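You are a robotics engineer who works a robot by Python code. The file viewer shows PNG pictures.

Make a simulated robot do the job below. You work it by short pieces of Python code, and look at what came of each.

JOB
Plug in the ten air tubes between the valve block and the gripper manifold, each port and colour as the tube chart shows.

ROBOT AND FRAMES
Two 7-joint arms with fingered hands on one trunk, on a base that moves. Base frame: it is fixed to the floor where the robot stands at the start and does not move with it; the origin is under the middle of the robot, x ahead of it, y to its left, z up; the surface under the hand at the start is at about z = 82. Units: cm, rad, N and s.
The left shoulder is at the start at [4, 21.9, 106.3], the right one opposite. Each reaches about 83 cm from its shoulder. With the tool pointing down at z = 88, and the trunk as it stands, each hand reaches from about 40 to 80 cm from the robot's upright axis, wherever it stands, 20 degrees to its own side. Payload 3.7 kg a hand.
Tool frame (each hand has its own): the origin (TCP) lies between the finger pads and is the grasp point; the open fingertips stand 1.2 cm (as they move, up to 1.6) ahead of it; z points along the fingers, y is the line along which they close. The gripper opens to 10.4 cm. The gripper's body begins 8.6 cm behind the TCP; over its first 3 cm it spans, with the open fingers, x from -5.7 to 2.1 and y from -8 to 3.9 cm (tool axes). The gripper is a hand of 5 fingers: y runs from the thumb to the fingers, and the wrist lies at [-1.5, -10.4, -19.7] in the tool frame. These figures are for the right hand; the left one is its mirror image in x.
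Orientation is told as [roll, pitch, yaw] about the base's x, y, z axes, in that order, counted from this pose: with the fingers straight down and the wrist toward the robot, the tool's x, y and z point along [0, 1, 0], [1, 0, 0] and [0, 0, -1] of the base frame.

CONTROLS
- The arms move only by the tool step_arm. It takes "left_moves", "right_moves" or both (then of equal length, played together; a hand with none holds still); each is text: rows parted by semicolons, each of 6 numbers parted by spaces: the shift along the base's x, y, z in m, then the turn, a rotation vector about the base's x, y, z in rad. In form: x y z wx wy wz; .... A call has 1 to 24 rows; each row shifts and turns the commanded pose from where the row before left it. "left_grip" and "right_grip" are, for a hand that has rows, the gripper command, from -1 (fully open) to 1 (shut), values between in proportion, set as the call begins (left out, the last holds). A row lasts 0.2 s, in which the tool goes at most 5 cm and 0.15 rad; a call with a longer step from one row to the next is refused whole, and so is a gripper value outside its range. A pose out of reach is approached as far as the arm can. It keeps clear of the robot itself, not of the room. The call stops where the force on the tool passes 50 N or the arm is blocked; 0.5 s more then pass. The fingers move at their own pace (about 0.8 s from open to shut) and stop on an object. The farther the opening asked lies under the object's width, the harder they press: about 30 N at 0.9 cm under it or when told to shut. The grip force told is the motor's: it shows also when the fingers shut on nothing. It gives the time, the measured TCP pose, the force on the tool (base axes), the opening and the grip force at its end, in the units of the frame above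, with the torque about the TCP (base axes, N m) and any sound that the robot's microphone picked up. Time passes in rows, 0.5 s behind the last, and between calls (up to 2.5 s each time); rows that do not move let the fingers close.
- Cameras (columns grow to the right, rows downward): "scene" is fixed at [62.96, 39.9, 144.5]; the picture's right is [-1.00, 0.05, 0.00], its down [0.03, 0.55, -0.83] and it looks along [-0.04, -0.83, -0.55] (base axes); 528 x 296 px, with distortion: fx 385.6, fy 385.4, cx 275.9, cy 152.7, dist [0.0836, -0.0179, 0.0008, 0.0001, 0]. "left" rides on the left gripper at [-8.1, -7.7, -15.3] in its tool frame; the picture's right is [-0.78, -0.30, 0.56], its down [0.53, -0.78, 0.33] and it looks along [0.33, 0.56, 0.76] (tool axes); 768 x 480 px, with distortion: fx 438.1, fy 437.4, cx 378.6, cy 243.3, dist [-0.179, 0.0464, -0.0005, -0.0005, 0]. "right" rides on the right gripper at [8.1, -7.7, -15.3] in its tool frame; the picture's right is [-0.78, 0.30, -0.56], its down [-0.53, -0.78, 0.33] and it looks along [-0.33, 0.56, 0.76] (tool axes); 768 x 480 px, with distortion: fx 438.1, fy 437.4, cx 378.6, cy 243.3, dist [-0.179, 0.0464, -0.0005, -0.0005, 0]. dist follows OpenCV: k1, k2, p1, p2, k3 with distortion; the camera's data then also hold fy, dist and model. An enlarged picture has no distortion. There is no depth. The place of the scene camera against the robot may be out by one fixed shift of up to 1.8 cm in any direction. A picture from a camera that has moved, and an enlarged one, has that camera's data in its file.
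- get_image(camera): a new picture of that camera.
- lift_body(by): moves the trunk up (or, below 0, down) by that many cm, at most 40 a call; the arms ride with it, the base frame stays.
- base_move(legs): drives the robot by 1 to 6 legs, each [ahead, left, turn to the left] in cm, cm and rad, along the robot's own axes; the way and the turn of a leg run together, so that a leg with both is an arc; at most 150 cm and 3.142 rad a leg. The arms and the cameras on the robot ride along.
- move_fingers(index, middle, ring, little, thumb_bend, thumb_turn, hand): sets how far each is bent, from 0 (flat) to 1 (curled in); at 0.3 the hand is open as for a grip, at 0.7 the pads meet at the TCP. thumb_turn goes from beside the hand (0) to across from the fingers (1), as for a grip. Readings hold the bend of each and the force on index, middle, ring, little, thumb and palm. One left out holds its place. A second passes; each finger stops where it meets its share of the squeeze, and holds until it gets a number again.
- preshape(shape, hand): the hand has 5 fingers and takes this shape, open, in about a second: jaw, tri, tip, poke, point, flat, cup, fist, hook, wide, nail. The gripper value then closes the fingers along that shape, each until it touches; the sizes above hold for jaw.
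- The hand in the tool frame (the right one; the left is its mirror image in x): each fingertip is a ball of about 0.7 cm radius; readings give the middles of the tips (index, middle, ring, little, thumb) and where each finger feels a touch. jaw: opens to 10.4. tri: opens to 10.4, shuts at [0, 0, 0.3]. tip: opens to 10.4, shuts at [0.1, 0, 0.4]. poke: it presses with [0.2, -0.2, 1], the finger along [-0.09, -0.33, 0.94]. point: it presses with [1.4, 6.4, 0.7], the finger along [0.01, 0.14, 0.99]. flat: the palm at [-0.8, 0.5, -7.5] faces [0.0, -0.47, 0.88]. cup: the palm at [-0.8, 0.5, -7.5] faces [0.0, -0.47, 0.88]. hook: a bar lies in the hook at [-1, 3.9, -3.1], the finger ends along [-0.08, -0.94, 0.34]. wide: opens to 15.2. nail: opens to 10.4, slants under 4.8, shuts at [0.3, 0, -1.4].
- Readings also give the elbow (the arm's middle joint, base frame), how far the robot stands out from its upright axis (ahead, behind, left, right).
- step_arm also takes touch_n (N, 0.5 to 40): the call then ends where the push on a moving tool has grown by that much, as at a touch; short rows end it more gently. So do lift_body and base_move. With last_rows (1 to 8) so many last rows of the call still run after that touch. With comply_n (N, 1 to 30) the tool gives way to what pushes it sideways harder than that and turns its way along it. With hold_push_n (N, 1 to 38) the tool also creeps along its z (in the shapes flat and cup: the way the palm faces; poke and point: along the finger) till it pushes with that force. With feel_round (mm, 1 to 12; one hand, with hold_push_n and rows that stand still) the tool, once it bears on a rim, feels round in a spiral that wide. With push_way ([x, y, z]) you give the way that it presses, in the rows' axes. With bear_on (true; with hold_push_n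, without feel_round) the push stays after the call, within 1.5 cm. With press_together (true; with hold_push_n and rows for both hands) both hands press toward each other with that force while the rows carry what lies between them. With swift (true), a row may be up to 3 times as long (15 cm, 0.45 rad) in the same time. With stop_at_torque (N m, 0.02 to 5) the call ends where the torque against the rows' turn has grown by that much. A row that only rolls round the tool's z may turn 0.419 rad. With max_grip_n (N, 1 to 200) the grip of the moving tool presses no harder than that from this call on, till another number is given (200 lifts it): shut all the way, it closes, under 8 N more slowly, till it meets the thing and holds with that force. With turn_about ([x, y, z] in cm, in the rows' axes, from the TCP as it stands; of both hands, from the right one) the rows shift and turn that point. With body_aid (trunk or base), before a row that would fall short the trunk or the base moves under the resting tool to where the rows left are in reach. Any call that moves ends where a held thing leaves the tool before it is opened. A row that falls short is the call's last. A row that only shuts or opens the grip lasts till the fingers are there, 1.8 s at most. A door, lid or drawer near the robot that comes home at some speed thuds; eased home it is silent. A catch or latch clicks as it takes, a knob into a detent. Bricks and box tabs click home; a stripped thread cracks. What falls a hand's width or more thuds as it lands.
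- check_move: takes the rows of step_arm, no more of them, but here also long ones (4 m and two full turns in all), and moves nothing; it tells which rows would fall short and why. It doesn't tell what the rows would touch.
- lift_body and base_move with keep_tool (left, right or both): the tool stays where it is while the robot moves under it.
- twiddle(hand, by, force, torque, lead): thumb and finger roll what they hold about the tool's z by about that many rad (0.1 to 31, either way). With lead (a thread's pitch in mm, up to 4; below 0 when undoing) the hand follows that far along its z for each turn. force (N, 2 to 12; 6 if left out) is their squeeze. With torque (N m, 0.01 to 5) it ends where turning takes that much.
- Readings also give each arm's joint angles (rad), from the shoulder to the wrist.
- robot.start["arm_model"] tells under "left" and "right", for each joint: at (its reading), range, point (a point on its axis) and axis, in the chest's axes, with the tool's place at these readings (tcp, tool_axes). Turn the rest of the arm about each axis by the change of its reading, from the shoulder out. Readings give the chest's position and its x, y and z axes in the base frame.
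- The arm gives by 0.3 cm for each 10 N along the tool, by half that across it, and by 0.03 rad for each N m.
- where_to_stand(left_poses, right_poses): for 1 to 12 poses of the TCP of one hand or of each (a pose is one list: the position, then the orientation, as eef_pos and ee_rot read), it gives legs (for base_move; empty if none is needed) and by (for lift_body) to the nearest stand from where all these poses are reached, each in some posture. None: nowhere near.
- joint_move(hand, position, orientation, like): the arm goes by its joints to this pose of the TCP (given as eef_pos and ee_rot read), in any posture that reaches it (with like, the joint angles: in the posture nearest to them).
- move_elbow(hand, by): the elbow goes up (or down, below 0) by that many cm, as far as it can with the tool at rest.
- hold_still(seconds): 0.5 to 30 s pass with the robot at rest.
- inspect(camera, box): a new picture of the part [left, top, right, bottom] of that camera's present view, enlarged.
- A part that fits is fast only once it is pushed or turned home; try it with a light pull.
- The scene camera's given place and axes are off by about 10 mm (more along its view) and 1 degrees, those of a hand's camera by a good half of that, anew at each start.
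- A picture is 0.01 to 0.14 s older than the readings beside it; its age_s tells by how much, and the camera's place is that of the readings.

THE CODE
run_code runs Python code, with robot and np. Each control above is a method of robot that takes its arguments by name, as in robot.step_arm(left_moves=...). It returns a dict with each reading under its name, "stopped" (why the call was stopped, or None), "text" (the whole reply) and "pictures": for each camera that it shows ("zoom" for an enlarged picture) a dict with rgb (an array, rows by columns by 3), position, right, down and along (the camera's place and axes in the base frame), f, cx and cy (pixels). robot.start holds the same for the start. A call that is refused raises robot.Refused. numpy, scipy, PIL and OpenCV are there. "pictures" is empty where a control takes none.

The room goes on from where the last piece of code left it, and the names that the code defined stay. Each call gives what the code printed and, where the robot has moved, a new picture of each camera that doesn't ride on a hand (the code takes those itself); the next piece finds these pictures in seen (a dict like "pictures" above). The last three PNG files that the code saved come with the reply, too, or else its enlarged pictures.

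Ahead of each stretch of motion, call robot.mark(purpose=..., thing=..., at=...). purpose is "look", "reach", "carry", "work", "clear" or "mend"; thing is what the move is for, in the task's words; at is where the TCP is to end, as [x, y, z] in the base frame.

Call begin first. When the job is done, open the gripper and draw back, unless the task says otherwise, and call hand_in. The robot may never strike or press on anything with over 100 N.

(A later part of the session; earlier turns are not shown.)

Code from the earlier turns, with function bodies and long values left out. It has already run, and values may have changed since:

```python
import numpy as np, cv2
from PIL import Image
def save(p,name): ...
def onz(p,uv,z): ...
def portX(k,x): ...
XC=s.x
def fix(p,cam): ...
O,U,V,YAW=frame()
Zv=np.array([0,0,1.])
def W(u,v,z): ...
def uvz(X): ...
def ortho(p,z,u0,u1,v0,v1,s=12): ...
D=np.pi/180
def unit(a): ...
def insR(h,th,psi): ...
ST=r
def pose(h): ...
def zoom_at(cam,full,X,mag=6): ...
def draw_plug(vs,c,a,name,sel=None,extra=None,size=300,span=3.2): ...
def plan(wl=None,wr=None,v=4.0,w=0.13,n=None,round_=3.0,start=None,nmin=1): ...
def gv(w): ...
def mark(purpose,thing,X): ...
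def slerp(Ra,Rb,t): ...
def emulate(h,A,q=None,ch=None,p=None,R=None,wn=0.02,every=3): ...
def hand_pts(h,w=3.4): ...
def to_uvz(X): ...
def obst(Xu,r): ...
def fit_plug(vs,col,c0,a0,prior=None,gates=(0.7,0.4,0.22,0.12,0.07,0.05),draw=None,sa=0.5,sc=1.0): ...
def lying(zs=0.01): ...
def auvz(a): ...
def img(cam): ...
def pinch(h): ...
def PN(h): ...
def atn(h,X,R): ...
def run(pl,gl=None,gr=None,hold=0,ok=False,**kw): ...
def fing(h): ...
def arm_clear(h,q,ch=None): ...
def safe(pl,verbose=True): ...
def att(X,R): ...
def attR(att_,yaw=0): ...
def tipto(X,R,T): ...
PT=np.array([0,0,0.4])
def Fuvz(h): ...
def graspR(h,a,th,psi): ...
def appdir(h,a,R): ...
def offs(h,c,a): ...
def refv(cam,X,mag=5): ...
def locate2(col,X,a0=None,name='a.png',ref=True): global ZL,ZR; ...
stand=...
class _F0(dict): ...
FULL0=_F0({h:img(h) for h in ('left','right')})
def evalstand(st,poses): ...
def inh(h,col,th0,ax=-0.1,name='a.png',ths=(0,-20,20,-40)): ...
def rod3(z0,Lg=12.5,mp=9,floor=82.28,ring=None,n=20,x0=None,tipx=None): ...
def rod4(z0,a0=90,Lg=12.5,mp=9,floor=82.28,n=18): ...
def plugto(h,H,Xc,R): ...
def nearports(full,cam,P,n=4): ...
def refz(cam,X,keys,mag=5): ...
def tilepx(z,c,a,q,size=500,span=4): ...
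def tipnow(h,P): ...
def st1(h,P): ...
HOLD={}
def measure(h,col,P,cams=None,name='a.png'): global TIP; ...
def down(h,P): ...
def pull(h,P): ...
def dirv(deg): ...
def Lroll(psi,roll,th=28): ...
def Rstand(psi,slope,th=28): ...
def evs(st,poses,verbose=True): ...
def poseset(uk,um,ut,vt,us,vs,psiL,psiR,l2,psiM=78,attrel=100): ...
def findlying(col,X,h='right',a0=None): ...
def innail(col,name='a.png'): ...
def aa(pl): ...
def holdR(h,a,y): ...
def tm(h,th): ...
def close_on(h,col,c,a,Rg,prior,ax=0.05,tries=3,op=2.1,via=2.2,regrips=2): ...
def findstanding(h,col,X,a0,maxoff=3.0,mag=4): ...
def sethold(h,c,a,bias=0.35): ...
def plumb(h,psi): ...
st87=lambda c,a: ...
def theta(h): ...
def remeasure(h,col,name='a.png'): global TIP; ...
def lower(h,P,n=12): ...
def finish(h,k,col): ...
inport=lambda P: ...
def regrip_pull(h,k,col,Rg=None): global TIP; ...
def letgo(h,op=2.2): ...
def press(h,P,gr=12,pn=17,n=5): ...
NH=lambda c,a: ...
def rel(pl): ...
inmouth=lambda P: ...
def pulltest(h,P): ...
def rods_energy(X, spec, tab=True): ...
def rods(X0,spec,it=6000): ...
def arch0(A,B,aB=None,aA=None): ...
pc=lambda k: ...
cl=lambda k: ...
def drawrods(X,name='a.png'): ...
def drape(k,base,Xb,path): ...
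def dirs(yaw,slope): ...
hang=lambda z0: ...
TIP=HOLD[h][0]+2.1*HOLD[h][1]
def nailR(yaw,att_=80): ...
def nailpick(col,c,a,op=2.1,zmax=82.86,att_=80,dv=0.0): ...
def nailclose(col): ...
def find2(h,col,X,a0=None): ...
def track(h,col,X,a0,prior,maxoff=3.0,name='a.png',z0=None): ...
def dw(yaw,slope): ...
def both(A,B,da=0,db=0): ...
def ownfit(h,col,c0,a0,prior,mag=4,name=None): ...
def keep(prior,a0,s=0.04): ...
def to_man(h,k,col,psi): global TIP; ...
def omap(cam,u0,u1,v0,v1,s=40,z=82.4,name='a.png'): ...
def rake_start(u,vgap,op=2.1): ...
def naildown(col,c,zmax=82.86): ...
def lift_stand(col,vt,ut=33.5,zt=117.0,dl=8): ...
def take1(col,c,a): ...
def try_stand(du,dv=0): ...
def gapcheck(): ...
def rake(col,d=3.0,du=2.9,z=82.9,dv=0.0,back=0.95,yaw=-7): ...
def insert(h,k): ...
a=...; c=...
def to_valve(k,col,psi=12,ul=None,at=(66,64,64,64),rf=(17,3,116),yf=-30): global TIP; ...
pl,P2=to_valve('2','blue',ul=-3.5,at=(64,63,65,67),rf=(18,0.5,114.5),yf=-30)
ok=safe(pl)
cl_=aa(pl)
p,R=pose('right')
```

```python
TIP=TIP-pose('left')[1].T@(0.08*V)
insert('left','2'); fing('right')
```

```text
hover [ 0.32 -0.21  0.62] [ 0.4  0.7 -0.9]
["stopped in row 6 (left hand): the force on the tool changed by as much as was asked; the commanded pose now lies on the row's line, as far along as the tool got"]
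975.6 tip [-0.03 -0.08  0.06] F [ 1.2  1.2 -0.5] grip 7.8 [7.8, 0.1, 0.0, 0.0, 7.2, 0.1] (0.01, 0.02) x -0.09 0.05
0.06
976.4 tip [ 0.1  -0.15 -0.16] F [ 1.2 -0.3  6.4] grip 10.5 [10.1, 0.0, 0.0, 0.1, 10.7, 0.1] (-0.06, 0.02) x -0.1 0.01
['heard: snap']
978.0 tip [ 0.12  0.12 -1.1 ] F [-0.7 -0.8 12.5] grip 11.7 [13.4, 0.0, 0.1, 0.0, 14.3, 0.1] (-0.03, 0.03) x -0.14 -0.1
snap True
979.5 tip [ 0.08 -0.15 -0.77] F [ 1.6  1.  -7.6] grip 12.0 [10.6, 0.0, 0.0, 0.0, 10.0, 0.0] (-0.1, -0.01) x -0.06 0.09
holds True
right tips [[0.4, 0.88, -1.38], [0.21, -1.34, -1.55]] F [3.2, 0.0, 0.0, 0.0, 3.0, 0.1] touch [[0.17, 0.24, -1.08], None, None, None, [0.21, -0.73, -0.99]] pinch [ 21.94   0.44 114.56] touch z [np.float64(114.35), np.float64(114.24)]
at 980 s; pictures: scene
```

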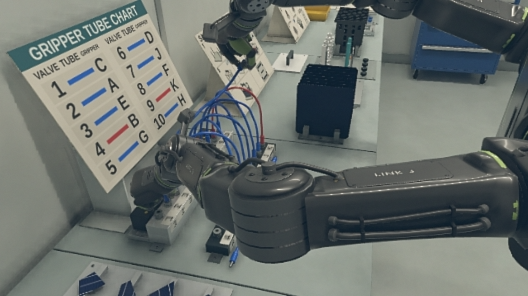

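```python
mark('clear','plug in valve port 2',W(-6,-5,90))
wl=letgo('left',2.2); Rk=insR('left',14*D,0)
wl=wl+[att(W(-5.5,2,93),insR('left',22*D,6*D)),att(W(-6.0,-5.0,89.0),Rk)]
pl=plan(wl=wl,v=2.8,round_=3); ok=safe(pl); cl_=aa(pl); print(ok,cl_)
if ok and cl_[0]>3:
    mark('reach','left plug of the last blue tube',W(-4.3,-4.8,83)); run(pl,gl=gv(2.4),hold=1)
    FULL0['left']=img('left'); save(FULL0['left'],'b.png'); omap('left',-14,10,-14,4,s=36,z=82.3,name='a.png'); fing('right')
```

```text
left rows 11 arm clr wafer/table [51.3 19.7] hand clr wafer/chart/tent [45.3  3.8 48.6] err 0.0 q [ 1.33  1.09 -1.68  2.02  0.67 -0.98  1.58] elbow [-38. -27. 116.]
True (10.4, 3)
right tips [[0.4, 0.88, -1.38], [0.21, -1.18, -1.54]] F [2.9, 0.0, 0.1, 0.0, 2.9, 0.0] touch [[0.34, 0.36, -1.09], None, None, None, [0.2, -0.66, -1.05]] pinch [ 21.96   0.32 114.42] touch z [np.float64(114.15), np.float64(114.16)]
at 984 s; pictures: scene, b.png, a.png
```

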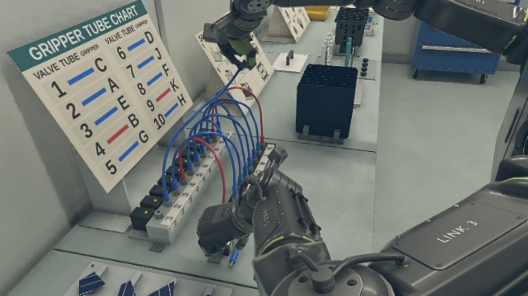

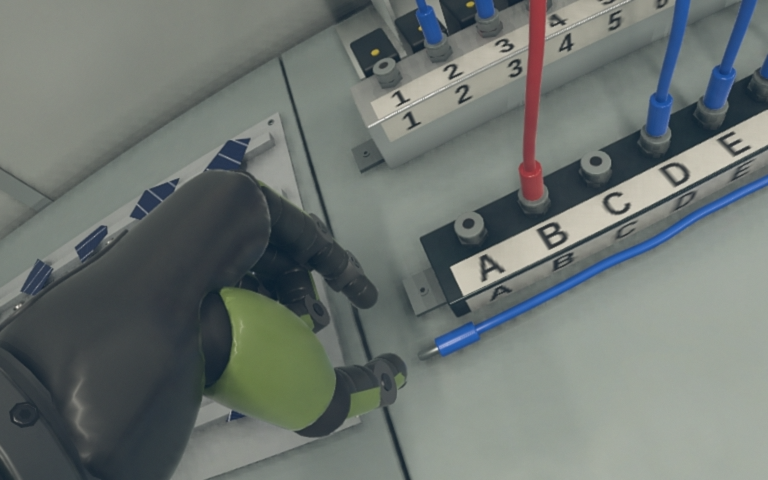

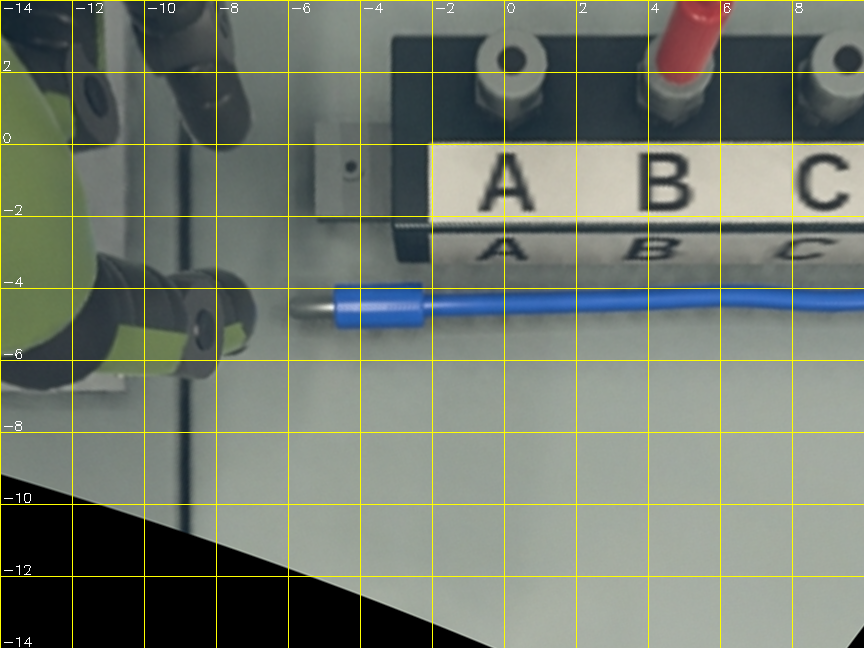

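```python
h='left'; t=np.array(ST['left_fingertips']); TI=t[0].copy(); print(TI)
ati=lambda X,R:(X-R@TI,R)
pl=plan(wl=[ati(W(-4.2,-3.15,84.6),Rk)],v=1.6); run(pl,hold=1)
p,R=pose(h); I=uvz(p+R@np.array(ST['left_fingertips'][0])); print(I.round(2))
f=fix(zoom_at(h,FULL0[h],W(-4,-3.5,82.5),3),h); s=60; u0,u1,v0,v1=-8,1,-8,0
im=ortho(f,82.5,u0,u1,v0,v1,s).copy(); cv2.circle(im,(int((I[0]-u0)*s),int((v1-I[1])*s)),int(0.7*s),(255,255,0),1); Image.fromarray(im).save('a.png')
```

```text
[0.04 1.91 0.4 ]
[-4.13 -3.34 84.59]
at 985 s; pictures: scene, a.png
```

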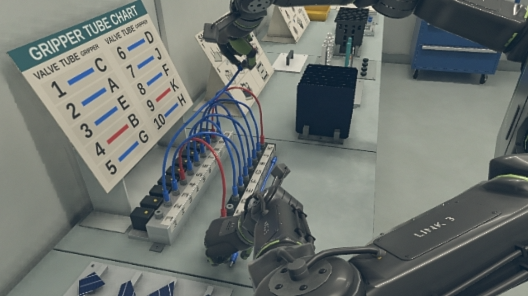

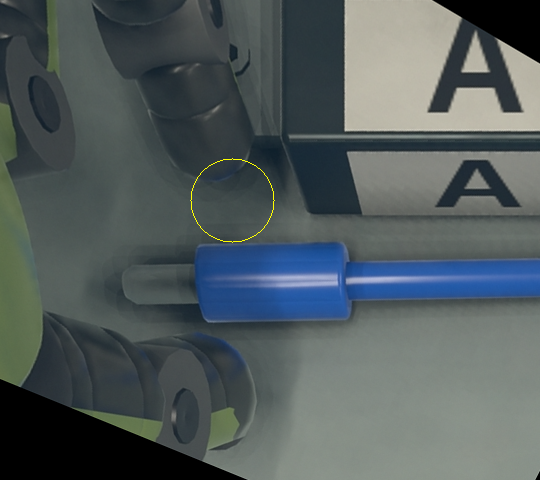

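```python
mark('work','rake the last blue tube\'s left end forward',W(-2.2,-11.6,83))
A=np.tile([0,0,-0.004,0,0,0],(4,1)).astype(float); A[0,:3]+=0.17*V/100
r=run({h:A},touch_n=3); p,R=pose(h); I=uvz(p+R@np.array(ST['left_fingertips'][0])); print(I.round(2),Fuvz(h).round(1))
if I[2]<83.25:
    z0=max(I[2],82.97) if not r['stopped'] else I[2]+0.12
    pl=plan(wl=[ati(W(-4.1,-4.7,z0),Rk),ati(W(-2.3,-9.6,z0),Rk),ati(W(-2.5,-9.0,84.6),Rk),ati(W(-4.5,-9.0,88.5),Rk)],v=1.1,round_=0.5); print(len(pl['left'])); run(pl,hold=1)
    FULL0['left']=img('left'); save(FULL0['left'],'b.png'); omap('left',-8,24,-16,2,s=28,z=82.4,name='a.png'); fing('right')
```

```text
[-4.07 -3.09 82.95] [-0.1  0.1 -0.7]
13
right tips [[0.4, 0.88, -1.38], [0.26, -1.15, -1.58]] F [3.1, 0.0, 0.0, 0.0, 2.8, 0.0] touch [[0.36, 0.32, -1.08], None, None, None, [0.19, -0.67, -1.12]] pinch [ 21.97   0.31 114.42] touch z [np.float64(114.14), np.float64(114.23)]
at 990 s; pictures: scene, b.png, a.png
```

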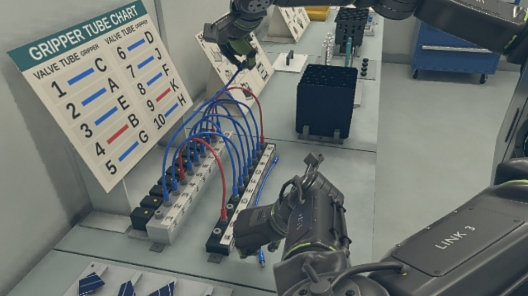

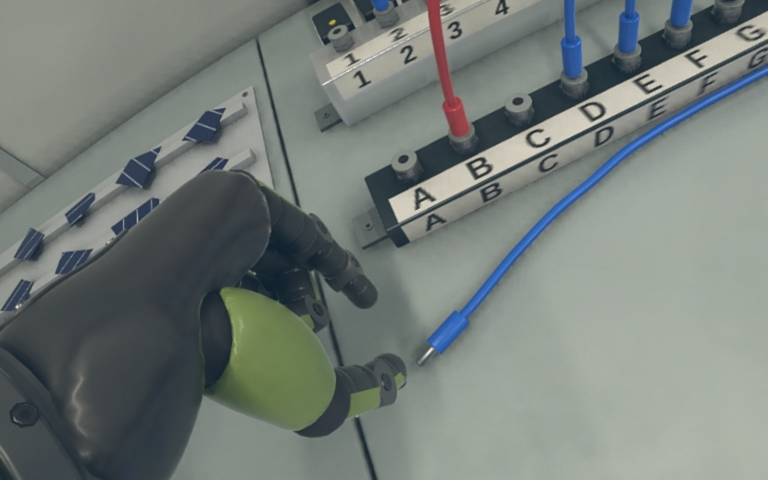

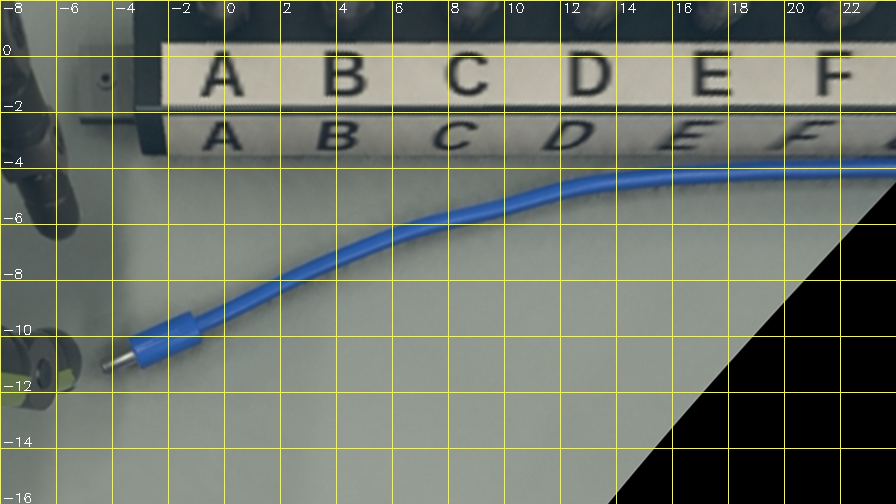

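```python
h='right'; H=HOLD['right']=(np.array([0.2,-0.24,-1.0]),unit([-1,0,-0.08]))
wl=[att(W(-8,-9,94),insR('left',20*D,5*D)),att(W(-21,0,98),insR('left',32*D,15*D))]
wr=[plugto(h,H,W(19,-2,114),attR(70,-34)),plugto(h,H,W(11,-7,112),attR(83,-45)),plugto(h,H,W(0.5,-10.5,103),attR(101,-53)),plugto(h,H,W(0,-8,92),attR(116,-58))]
pl=both(plan(wl=wl,v=3.2,round_=4)['left'],plan(wr=wr,v=2.8,round_=4)['right'],0,2); ok=safe(pl); cl_=aa(pl); print(ok,cl_)
p2=plan(wr=wr+[plugto(h,H,W(-0.3,-6.0,84.1),attR(121,-61))],v=2.8,round_=4); o=emulate(h,p2[h],every=3)
```

```text
left rows 18 arm clr wafer/table [56.7 20.1] hand clr wafer/chart/tent [48.5 25.9 61.1] err 0.0 q [ 1.36  1.51 -1.52  1.89  1.15 -0.65  1.29] elbow [-46. -38. 119.]
right rows 18 arm clr wafer/table [24.4 19.6] hand clr wafer/chart/tent [29.2 23.2 32.2] err 0.0 q [ 1.49 -0.28 -1.88  1.34  0.83 -1.55  2.67] elbow [ 24. -29. 117.]
True (7.6, 13)
right 3 [ 1.91 -0.12 -1.69  1.    1.25 -1.79  1.32] [ 28. -30. 130.] 0.0
right 6 [ 1.9  -0.15 -1.68  1.2   1.32 -1.8   1.78] [ 27. -30. 130.] 0.0
right 9 [ 1.85 -0.23 -1.72  1.32  1.29 -1.72  2.17] [ 25. -30. 128.] 0.0
right 12 [ 1.71 -0.29 -1.82  1.37  1.12 -1.61  2.5 ] [ 23. -29. 123.] 0.0
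right 15 [ 1.47 -0.3  -1.91  1.31  0.81 -1.53  2.69] [ 23. -29. 116.] 0.0
right 18 [ 1.21 -0.32 -1.88  1.11  0.53 -1.47  2.69] [ 22. -31. 109.] 0.0
at 990 s; pictures: scene
```

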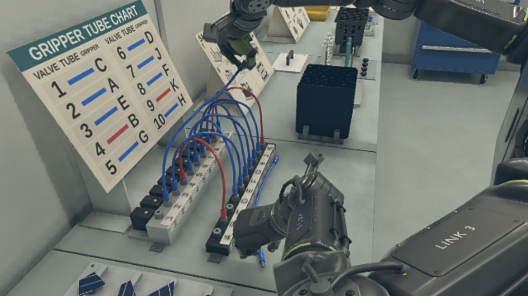

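```python
mark('carry','second plug of 2-A to the front of port A',W(-0.3,-6,84.3)); run(pl)
fing('right'); FULL0['right']=img('right'); save(FULL0['right'],'b.png')
H=HOLD['right']=NH(*innail('blue'))
```

```text
right tips [[0.4, 0.88, -1.38], [0.29, -1.34, -1.35]] F [4.7, 0.1, 0.0, 0.0, 4.6, 0.1] touch [[0.3, 0.33, -0.89], None, None, None, [0.06, -0.77, -0.76]] pinch [ 0.31 -8.02 92.45] touch z [np.float64(92.06), np.float64(91.84)]
nail hold: tool c [ 0.23 -0.25 -0.8 ] ahead of balls 0.56 a [-1.   -0.04  0.08] {'n': [145], 'rms': [0.014], 'sd_tip': 0.148}
at 994 s; pictures: scene, b.png, a.png
```

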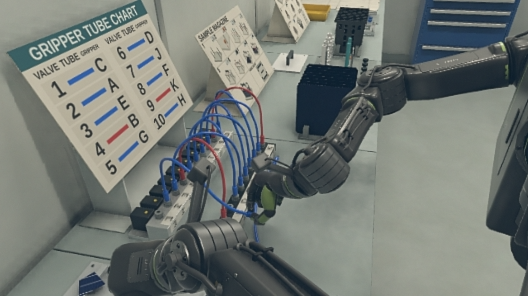

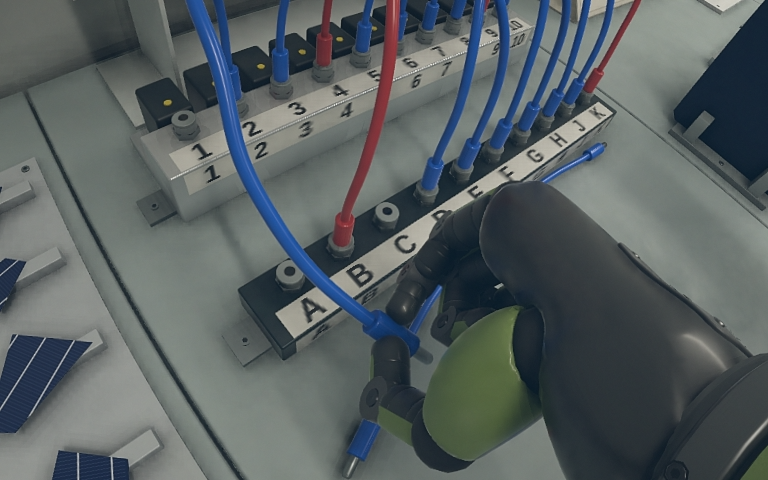

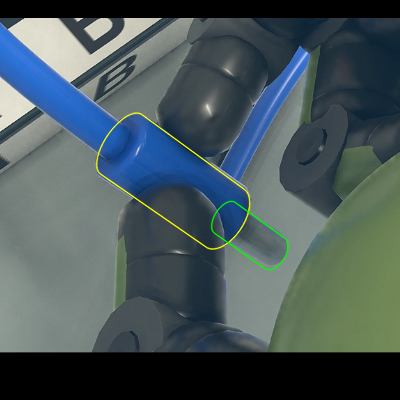

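```python
pl=plan(wr=[plugto(h,H,W(-0.7,-6.2,84.0),attR(121,-61))],v=2.2); ok=safe(pl); print(ok)
if ok:
    run(pl); print(Fuvz(h).round(1))
    run({h:np.zeros((2,6))},gr=gv(2.6),max_grip_n=5)
    FULL0['right']=img('right'); save(FULL0['right'],'b.png')
    p,R=pose(h); ap=dw(-102,58); Rg=graspR('left',ap,32*D,55*D); b=appdir('left',ap,Rg); Xp=W(-0.6,-8.0,84.1)-3.8*b-2.4*ap
    wr=[(p-4.5*R[:,2]-0.7*V,R),atn(h,W(14,-17,93),nailR(-20,88)),atn(h,W(29,-14,92),nailR(0))]
    wl=[att(W(-13,-7,96),graspR('left',-Zv,31*D,32*D)),att(Xp,Rg)]
    pl=both(plan(wl=wl,v=3.0,round_=4)['left'],plan(wr=wr,v=3.0,round_=2.0)['right'],5,0); ok=safe(pl); cl_=aa(pl); print(ok,cl_,uvz(Xp))
```

```text
right rows 6 arm clr wafer/table [20.5 10.8] hand clr wafer/chart/tent [42.6 24.7 53.2] err 0.0 q [ 1.02 -0.29 -1.62  1.12  0.23 -1.55  2.51] elbow [ 22. -33. 104.]
True
[-0.2 -0.9  0. ]
left rows 16 arm clr wafer/table [42.6 21.2] hand clr wafer/chart/tent [41.2 25.9 49.3] err 0.0 q [ 1.3   0.63 -1.56  1.81  1.03 -1.85  2.49] elbow [-26. -20. 113.]
right rows 16 arm clr wafer/table [ 9.9 11.9] hand clr wafer/chart/tent [15.  26.5 31.5] err 0.0 q [ 1.33  0.74 -1.64  2.02  0.56 -1.25  1.17] elbow [ 52. -42. 114.]
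True (10.8, 15) [-2.225 -9.454 88.03 ]
at 998 s; pictures: scene, b.png
```

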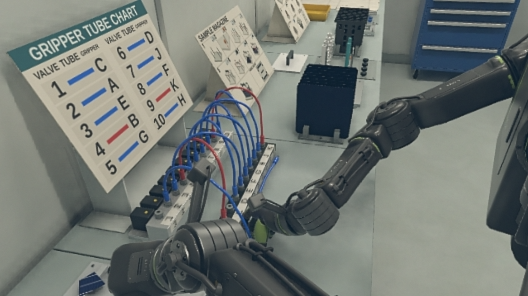

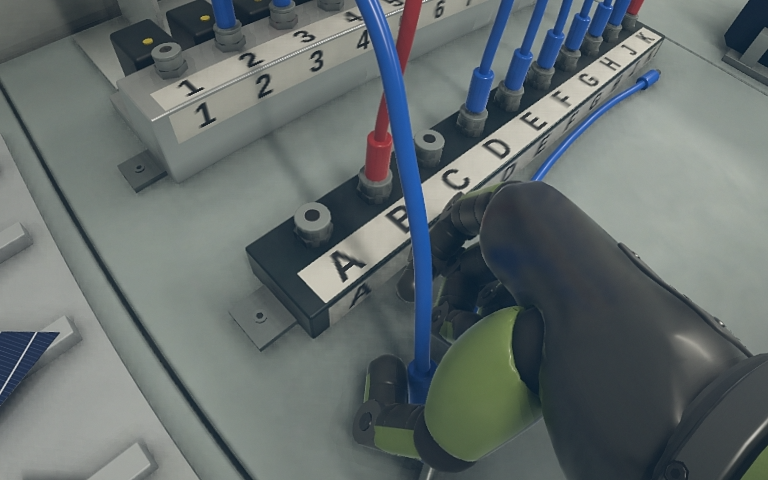

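```python
mark('reach','second plug of 2-A',W(-0.8,-8.2,84.1)); run(pl,hold=1)
FULL0['left']=img('left'); save(FULL0['left'],'b.png')
```

```text
at 1002 s; pictures: scene, b.png
```

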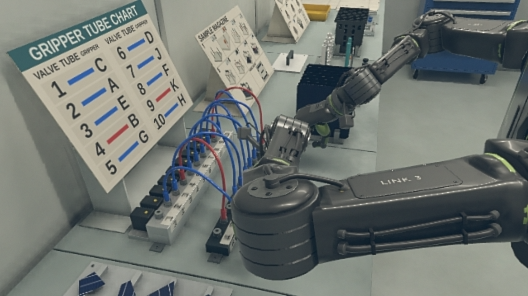

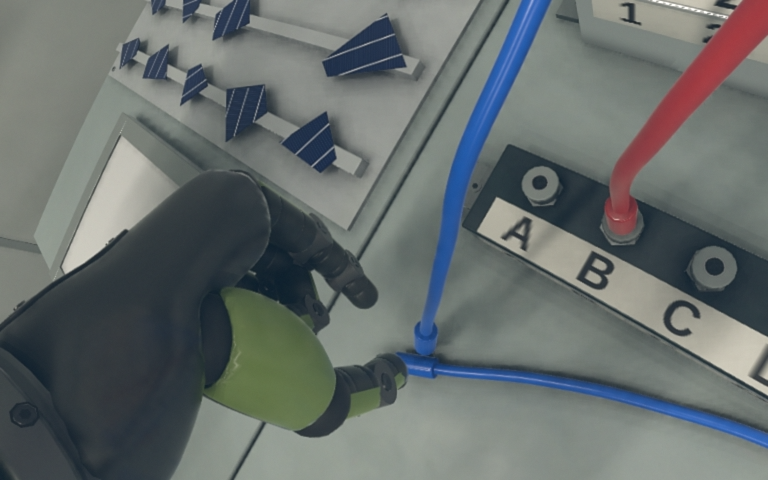

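```python
h='left'; X=onz(fix(FULL0[h],h),[426,338],84.1); print(uvz(X))
z=fix(zoom_at(h,FULL0[h],X,6),h); res=[]
for sl in (55,65):
  for yw in (-110,-95):
    c,a,inf=fit_plug([z],'blue',X,dw(yw,sl),prior=stand,sa=0.12,gates=(0.25,0.15,0.08,0.05)); res.append((inf['n'][0],c,a)); print(sl,yw,uvz(c).round(2),auvz(a).round(2),inf)
_,c,a=max(res,key=lambda r:r[0]); draw_plug([z],c,a,'a.png',size=450,span=3)
```

```text
[-1.659 -9.278 84.1  ]
55 -110 [-1.68 -9.29 84.09] [-0.14 -0.49 -0.86] {'n': [155], 'rms': [0.016], 'sd_tip': 0.044}
55 -95 [-1.68 -9.29 84.09] [-0.14 -0.49 -0.86] {'n': [155], 'rms': [0.016], 'sd_tip': 0.044}
65 -110 [-1.68 -9.29 84.09] [-0.14 -0.49 -0.86] {'n': [155], 'rms': [0.016], 'sd_tip': 0.046}
65 -95 [-1.68 -9.29 84.09] [-0.14 -0.49 -0.86] {'n': [155], 'rms': [0.016], 'sd_tip': 0.045}
at 1002 s; pictures: a.png
```

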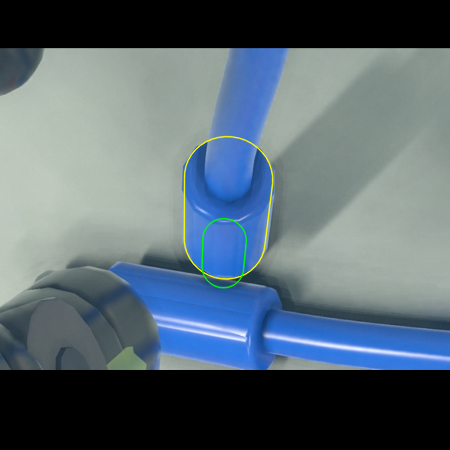

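```python
GATES=(0.35,0.2,0.1,0.06)
cL,aL=close_on('left','blue',c,a,graspR('left',a,30*D,57*D),keep(stand,a),op=2.1,ax=0.3)
HOLD['left']=(HOLD['left'][0]-0.25*HOLD['left'][1],HOLD['left'][1])
cr=to_man('left','A','blue',57)
```

```text
1003.2 offs [0.32 0.04 0.03] [-1.59 -9.25 84.09] [-0.13 -0.49 -0.86] [164]
1003.7 offs [ 0.24  0.15 -0.07] [-1.61 -9.3  84.1 ] [-0.15 -0.48 -0.87] [163]
1005.2 3.5 grip 3.7 3.6 open 0.81 (-0.08, 0.01) [-0.09  0.98  0.44] [-0.08 -1.24  0.31]
1005.9 8 grip 8.1 7.3 open 0.83 (0.01, 0.03) [-0.09  0.98  0.44] [-0.08 -1.24  0.31]
1006.5 8 grip 8.1 7.3 open 0.74 (-0.01, -0.0) [-0.09  0.98  0.44] [-0.08 -1.24  0.31]
left c [-1.55 -9.22 84.5 ] a [-0.15 -0.46 -0.87] tool c [-0.13 -0.12  0.28] axial -0.11 cross -0.0 theta 28.8 skew 1.1 [107]
post [-0.17  0.06 -0.12] [-0.04, 0.02, -0.01] True
hold [ 0.06 -0.11  0.63]
left rows 9 arm clr wafer/table [40.5 17.7] hand clr wafer/chart/tent [39.6 18.2 48.1] err 0.0 q [ 1.3   0.63 -1.67  1.79  0.56 -1.63  2.68] elbow [-26. -20. 113.]
1008.7 tip [-0.01 -0.02  1.19] F [ 0.2  0.7 -0.4] grip 8.3 [7.4, 0.0, 0.1, 0.0, 7.5, 0.0] (0.01, 0.07) x -0.09 -0.08
left c [-0.01 -0.06 89.15] a [-0.    0.01 -1.  ] tool c [-0.1  -0.15  0.28] axial -0.09 cross -0.04 theta 28.0 skew 1.8 [99]
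   cross 0.04 grip 8.3
[ 0.01 -0.05  1.19]
at 1009 s; pictures: scene, b.png, a.png
```

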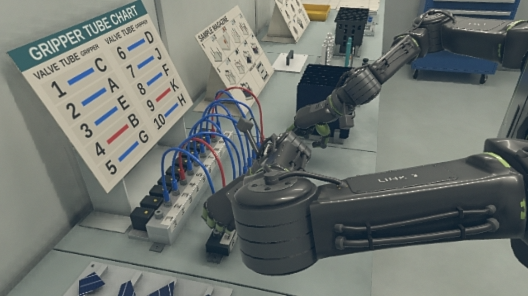

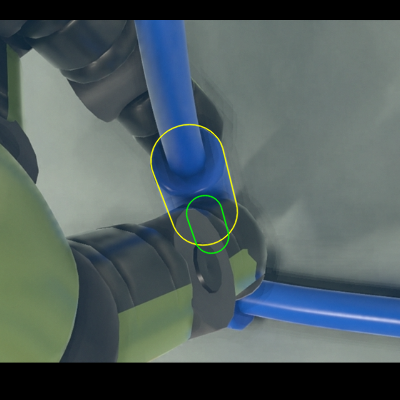

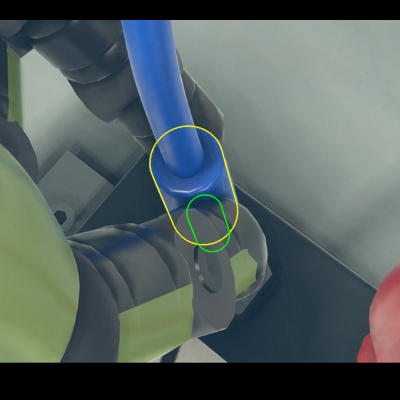

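```python
insert('left','A')
```

```text
hover [0.07 0.11 0.64] [-0.1 -0.3 -0.8]
["stopped in row 6 (left hand): the force on the tool changed by as much as was asked; the commanded pose now lies on the row's line, as far along as the tool got"]
1011.0 tip [0.09 0.05 0.03] F [ 0.5 -0.8 -0.3] grip 7.8 [7.7, 0.0, 0.0, 0.1, 7.8, 0.1] (-0.0, 0.03) x -0.09 0.01
0.03
1011.9 tip [-0.01  0.14 -0.27] F [-0.2 -2.1  9. ] grip 10.0 [10.3, 0.0, 0.1, 0.0, 11.2, 0.1] (-0.01, -0.06) x -0.04 -0.2
['heard: snap']
1013.2 tip [ 0.15  0.07 -0.99] F [-1.5 -1.6 14.5] grip 12.3 [13.0, 0.0, 0.0, 0.1, 14.0, 0.0] (-0.02, 0.06) x -0.2 -0.16
snap True
1014.9 tip [ 0.01 -0.06 -0.58] F [ 1.6  0.8 -9.6] grip 11.9 [8.7, 0.1, 0.0, 0.0, 9.5, 0.0] (-0.1, 0.11) x -0.2 0.13
holds True
at 1015 s; pictures: scene
```

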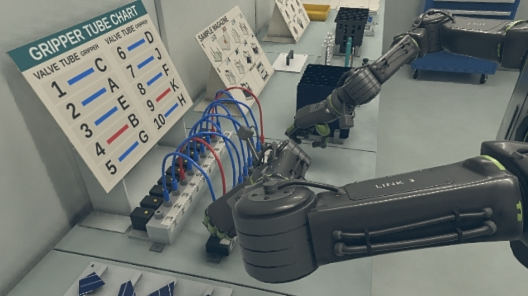

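```python
mark('clear','plug in port A',W(2,-9,87))
wl=letgo('left',2.3); p,R=pose('left'); b=appdir('left',-Zv,R); X=p+R@PT; Rk=insR('left',14*D,0)
wl=[att(X+1.0*Zv-2.4*b,R),att(X+2.2*Zv-6*b+0.5*U,slerp(R,Rk,0.35)),ati(W(1.5,-6.6,87.0),slerp(R,Rk,0.9)),ati(W(2.0,-6.3,84.6),Rk)]
wr=[atn('right',W(40,-14,103),nailR(0))]
pl=both(plan(wl=wl,v=1.8,w=0.12,round_=1.5)['left'],plan(wr=wr,v=2.0)['right'],0,0); ok=safe(pl); cl_=aa(pl); print(ok,cl_)
p2=both(plan(wl=wl+[ati(W(28,-8.5,83),Rk)],v=3)['left'],plan(wr=wr,v=2.0)['right']); print(safe(p2),aa(p2))
if ok and cl_[0]>3:
    mark('reach','gap behind the last blue tube',W(2,-8.2,83)); run(pl,gl=gv(2.4),hold=1)
    FULL0['left']=img('left'); save(FULL0['left'],'b.png'); omap('left',-6,22,-16,0,s=30,z=82.4,name='a.png')
    p,R=pose('left'); print(uvz(p+R@np.array(ST['left_fingertips'][0])).round(2),uvz(p+R@np.array(ST['left_fingertips'][4])).round(2))
```

```text
left rows 12 arm clr wafer/table [42.2 15.3] hand clr wafer/chart/tent [40.4 18.9 49.3] err 0.0 q [ 1.22  0.85 -1.7   2.    0.48 -1.12  1.81] elbow [-32. -23. 112.]
right rows 12 arm clr wafer/table [13.7 21.7] hand clr wafer/chart/tent [ 7.7 29.3 24.8] err 0.0 q [ 1.54  1.02 -1.52  2.    0.93 -1.17  0.8 ] elbow [ 56. -49. 120.]
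True (10.6, 0)
left rows 19 arm clr wafer/table [22.5 13.7] hand clr wafer/chart/tent [14.3 19.3 31.9] err 0.0 q [ 1.13  0.02 -1.58  1.34  0.46 -1.31  1.82] elbow [ -7. -22. 106.]
right rows 19 arm clr wafer/table [13.7 21.7] hand clr wafer/chart/tent [ 7.7 29.3 24.8] err 0.0 q [ 1.51  1.02 -1.48  2.    0.92 -1.19  0.79] elbow [ 56. -49. 119.]
True (5.3, 18)
[ 1.64 -6.43 85.06] [  1.77 -10.27  85.16]
at 1021 s; pictures: scene, b.png, a.png
```

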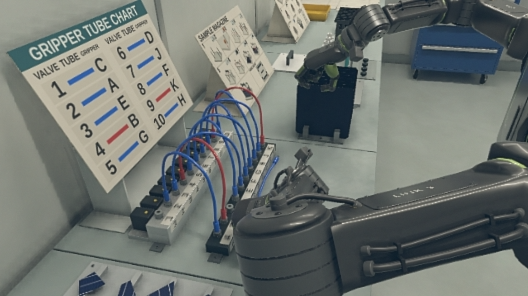

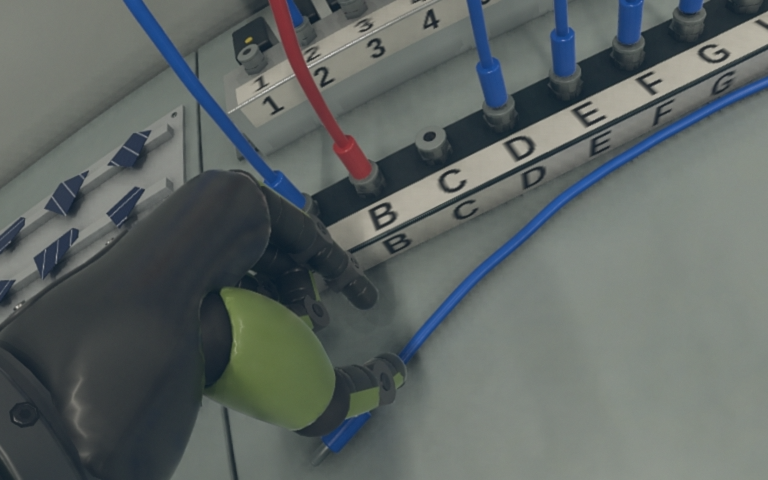

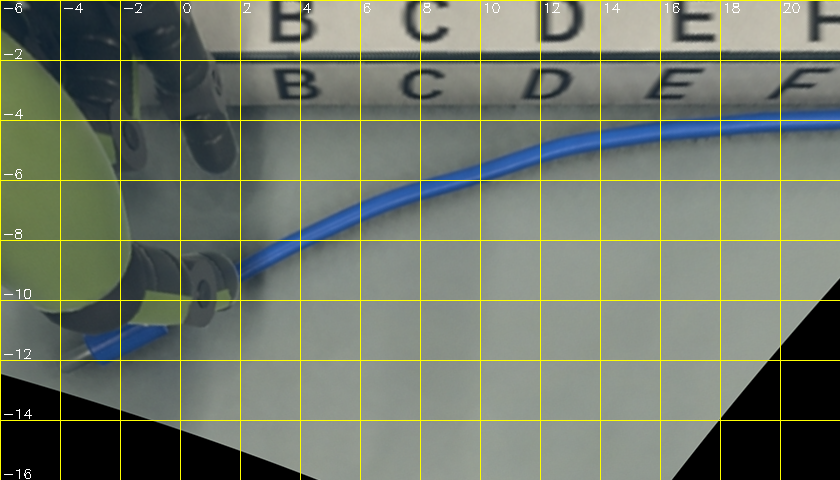

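```python
h='left'; mark('work','ease the last blue tube away from the manifold',W(17,-9.8,83))
run(plan(wl=[ati(W(2.9,-6.9,83.9),Rk)],v=1.2)); run({h:np.tile([0,0,-0.003,0,0,0],(3,1))},touch_n=3)
p,R=pose(h); I=uvz(p+R@np.array(ST['left_fingertips'][0])); print(I.round(2),Fuvz(h).round(1))
pl=plan(wl=[ati(W(6,-7.3,83.0),Rk),ati(W(17,-8.0,83.0),Rk)],v=1.4,round_=2); run(pl,touch_n=None) if False else run(pl)
print(Fuvz(h).round(1)); FULL0['left']=img('left'); save(FULL0['left'],'b.png'); omap('left',10,44,-16,0,s=26,z=82.4,name='a.png')
```

```text
[ 2.85 -6.96 82.95] [ 0.2 -0.1  0.2]
[0.1 0.7 0.8]
at 1026 s; pictures: scene, b.png, a.png
```

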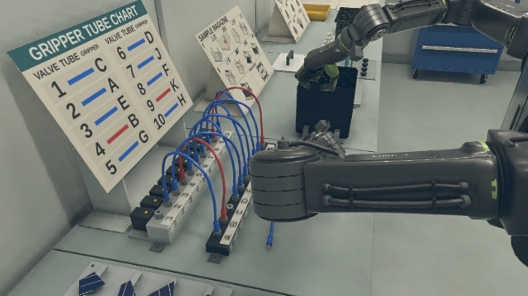

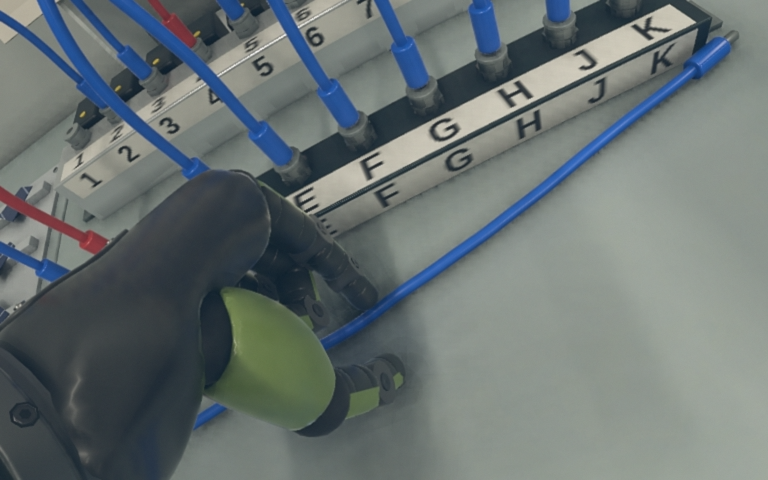

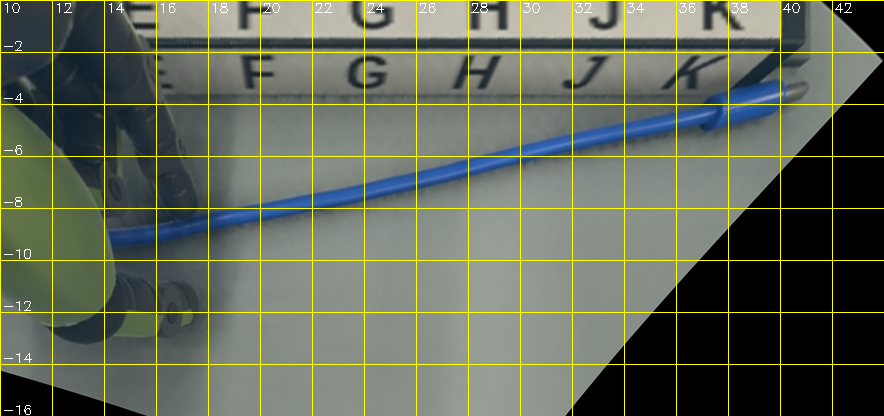

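```python
mark('work','draw the last tube\'s right plug clear of the manifold',W(28.8,-13.5,83))
pl=plan(wl=[ati(W(22,-6.7,83.0),Rk),ati(W(27.5,-6.3,83.0),Rk),ati(W(28.8,-11.6,83.0),Rk)],v=1.4,round_=1.2); ok=safe(pl); cl_=aa(pl); print(ok,cl_)
if ok and cl_[0]>2.5:
    run(pl,hold=1); print(Fuvz(h).round(1)); FULL0['left']=img('left'); save(FULL0['left'],'b.png'); omap('left',20,48,-18,0,s=30,z=82.4,name='a.png')
```

```text
left rows 13 arm clr wafer/table [21.7 13.6] hand clr wafer/chart/tent [13.5 23.9 31.5] err 0.0 q [ 1.16 -0.   -1.66  1.41  0.48 -1.35  1.92] elbow [ -6. -22. 107.]
True (5.3, 9)
[-0.3 -0.1 -0.1]
at 1030 s; pictures: scene, b.png, a.png
```

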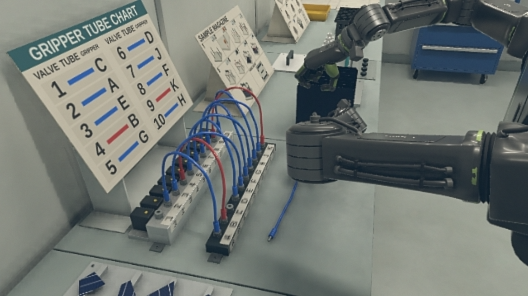

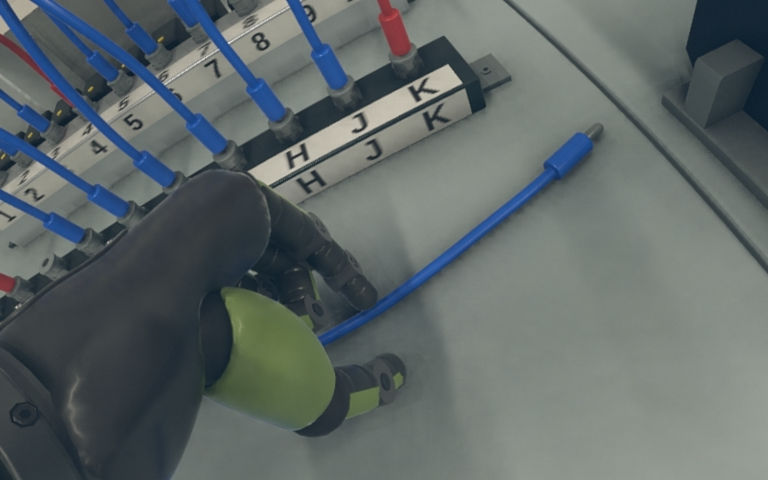

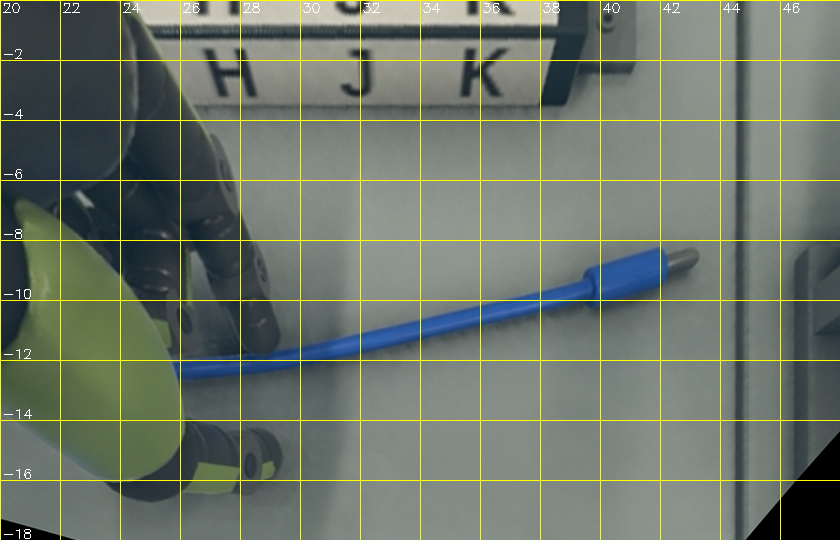

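```python
c,a,inf=track('left','blue',W(40.7,-9.3,82.57),dw(16,0),lying(),name='a.png')
for u_,v_,yaw,at_ in ((40.7,-9.3,16,80),(40.7,-9.3,10,74),(37,-10,14,80),(35.5,-10.5,12,80)):
    A=plan(wr=[atn('right',W(u_-2,v_,90),nailR(yaw,at_)),atn('right',W(u_,v_,82.8),nailR(yaw,at_))],v=3)['right']; o=emulate('right',A,every=0); p,R=atn('right',W(u_,v_,82.8),nailR(yaw,at_)); HPn=hand_pts('right')
    print(u_,yaw,at_,np.round(arm_clear('right',o[-1][0])[:2],1),np.round(obst(to_uvz(p+HPn[:,:3]@R.T),HPn[:,3]),1),o[-1][0].round(2))
```

```text
1029.0 [40.73 -9.39 82.57] [0.96 0.29 0.  ] {'n': [200], 'rms': [0.017], 'sd_tip': 0.03}
40.7 16 80 [ 0.6 11.7] [ 1.  26.  20.1] [ 1.18  0.85 -1.65  1.54  0.75 -0.56  0.55]
40.7 10 74 [ 2.8 11.5] [ 3.9 25.8 20.5] [ 1.17  0.81 -1.66  1.6   0.48 -0.74  0.81]
37 14 80 [ 3.5 11.7] [ 5.1 26.5 22.8] [ 1.16  0.81 -1.65  1.63  0.59 -0.67  0.75]
35.5 12 80 [ 4.8 11.7] [ 7.  26.9 24.2] [ 1.15  0.79 -1.65  1.67  0.52 -0.74  0.85]
at 1030 s; pictures: a.png
```

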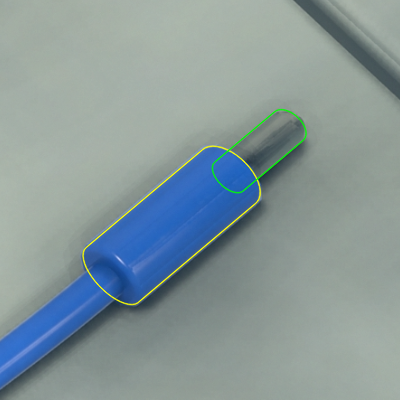

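```python
mark('work','draw the last tube away from the wafer rack',W(22.5,-13.5,83))
p,R=pose(h); X=p+R@PT
run(plan(wl=[(p+1.05*V-0.08*Zv,R)],v=0.6)); run({h:np.tile([0,0,-0.0015,0,0,0],(3,1))},touch_n=2); print(pinch(h).round(2),Fuvz(h).round(1))
run({h:np.zeros((1,6))},gl=1,max_grip_n=3,ok=True); fing(h); print(ST['left_opening'],Fuvz(h).round(1))
p,R=pose(h); run(plan(wl=[(p-6.2*U-0.9*V+0.25*Zv,R)],v=1.2),ok=True); fing(h)
FULL0['left']=img('left'); save(FULL0['left'],'b.png'); omap('left',20,48,-18,0,s=30,z=82.4,name='a.png')
```

```text
["stopped in row 3 (left hand): the force on the tool changed by as much as was asked; the commanded pose now lies on the row's line, as far along as the tool got"]
[ 28.77 -12.41  82.95] [-1.   0.8  1.5]
left tips [[-0.11, 0.55, 0.48], [0.02, -0.72, 0.41]] F [0.0, 0.0, 0.1, 0.1, 0.1, 0.0] touch None pinch [ 28.81 -12.39  83.02] touch z []
0.0 [-0.1  0.1  4.8]
left tips [[-0.26, 0.32, 0.34], [0.03, -0.54, 0.29]] F [0.0, 0.0, 0.1, 0.0, 0.0, 0.0] touch None pinch [ 22.64 -13.28  83.19] touch z []
at 1035 s; pictures: scene, b.png, a.png
```

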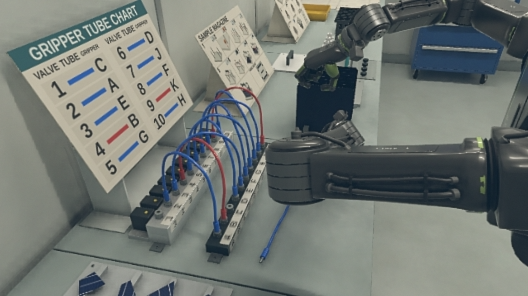

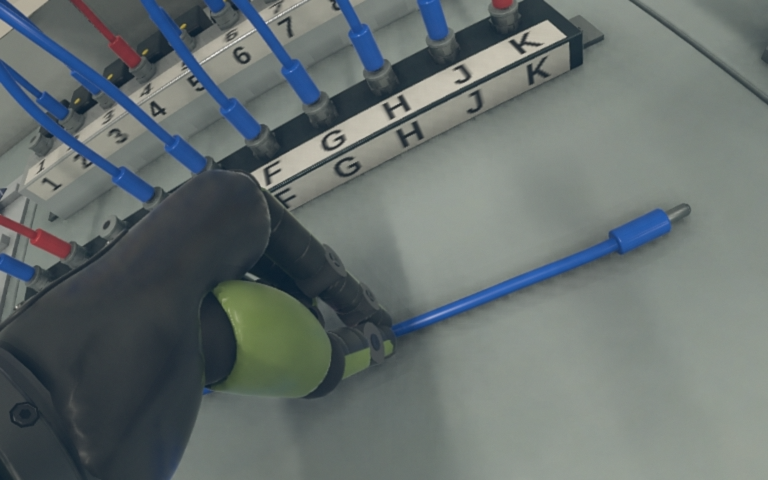

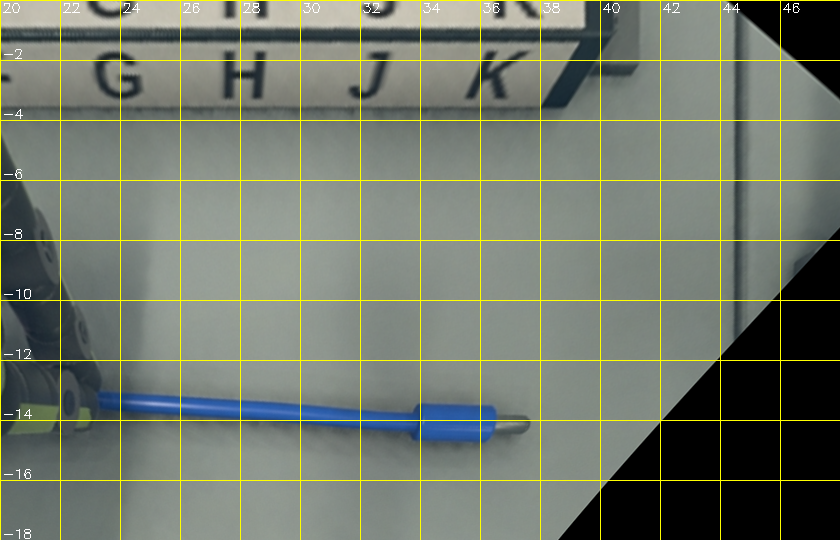

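```python
mark('clear','last blue tube',W(3,-12,96))
run({h:np.zeros((1,6))},gl=gv(2.4),ok=True); p,R=pose(h)
wl=[(p+3.5*Zv-1.0*U,R),att(W(3,-13,96),insR('left',28*D,15*D))]
Xh=W(35.1,-14.0,86.5)
pl=both(plan(wl=wl,v=2.8,round_=2.5)['left'],plan(wr=[atn('right',Xh+4*Zv+1*U,nailR(-2)),atn('right',Xh,nailR(-2))],v=2.6,round_=2)['right'],0,3); ok=safe(pl); cl_=aa(pl); print(ok,cl_)
if ok and cl_[0]>3:
    mark('reach','blue tube for 1-C',Xh); run(pl,gr=gv(2.1),hold=1); h='right'
    FULL0['right']=img('right'); save(FULL0['right'],'b.png')
    c,a,inf=findlying('blue',W(35.1,-14.1,82.57))
```

```text
left rows 11 arm clr wafer/table [28.4 15. ] hand clr wafer/chart/tent [20.2 28.5 38.4] err 0.0 q [ 1.29  0.92 -1.56  2.37  0.52 -1.44  2.2 ] elbow [-34. -24. 114.]
right rows 11 arm clr wafer/table [ 9.  15.4] hand clr wafer/chart/tent [ 5.9 29.3 24.7] err 0.0 q [ 1.2   0.84 -1.65  1.91  0.44 -1.08  1.14] elbow [ 54. -46. 112.]
True (6.8, 2)
lying [ 34.9  -14.23  82.57] [ 1.   -0.05 -0.  ] {'n': [316], 'rms': [0.016], 'sd_tip': 0.031}
at 1040 s; pictures: scene, b.png, a.png
```

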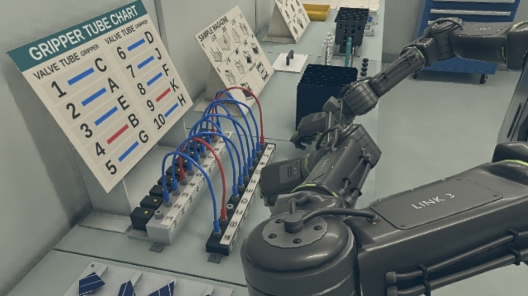

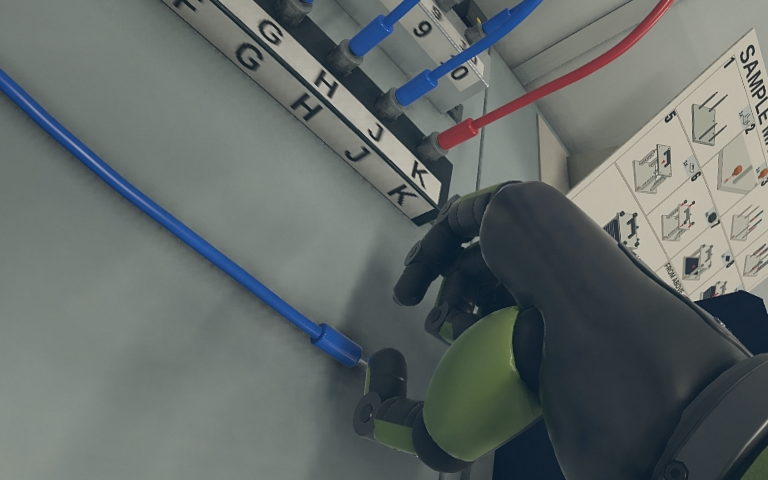

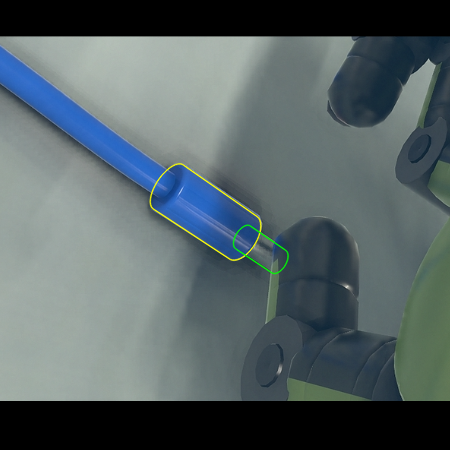

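```python
GATES=(0.6,0.35,0.2,0.1,0.06)
c2,a2=nailpick('blue',c,a)
```

```text
trim [0.04 0.09 0.  ] [ 0.04  0.03 -1.13] [197]
["stopped in row 6 (right hand): the force on the tool changed by as much as was asked; the commanded pose now lies on the row's line, as far along as the tool got"]
down [ 34.86 -14.27  82.84] [0.0, 0.0, 0.0, 0.0, 1.0, 0.0] [None, None, None, None, [0.81, -2.17, -0.79]] [-0.4  0.7  0.6]
open 0.61 grip 4.5
right tips [[0.27, 0.92, -1.25], [0.34, -1.36, -1.59]] F [4.4, 0.1, 0.0, 0.0, 4.4, 0.1] touch [[0.35, 0.36, -1.4], None, None, None, [0.29, -0.67, -1.43]] pinch [ 34.88 -14.21  84.11] touch z [np.float64(84.18), np.float64(84.13)]
nail hold: tool c [ 0.31 -0.23 -1.2 ] ahead of balls 0.22 a [-0.99 -0.08  0.11] {'n': [140], 'rms': [0.02], 'sd_tip': 0.157}
at 1046 s; pictures: scene, b.png, a.png
```

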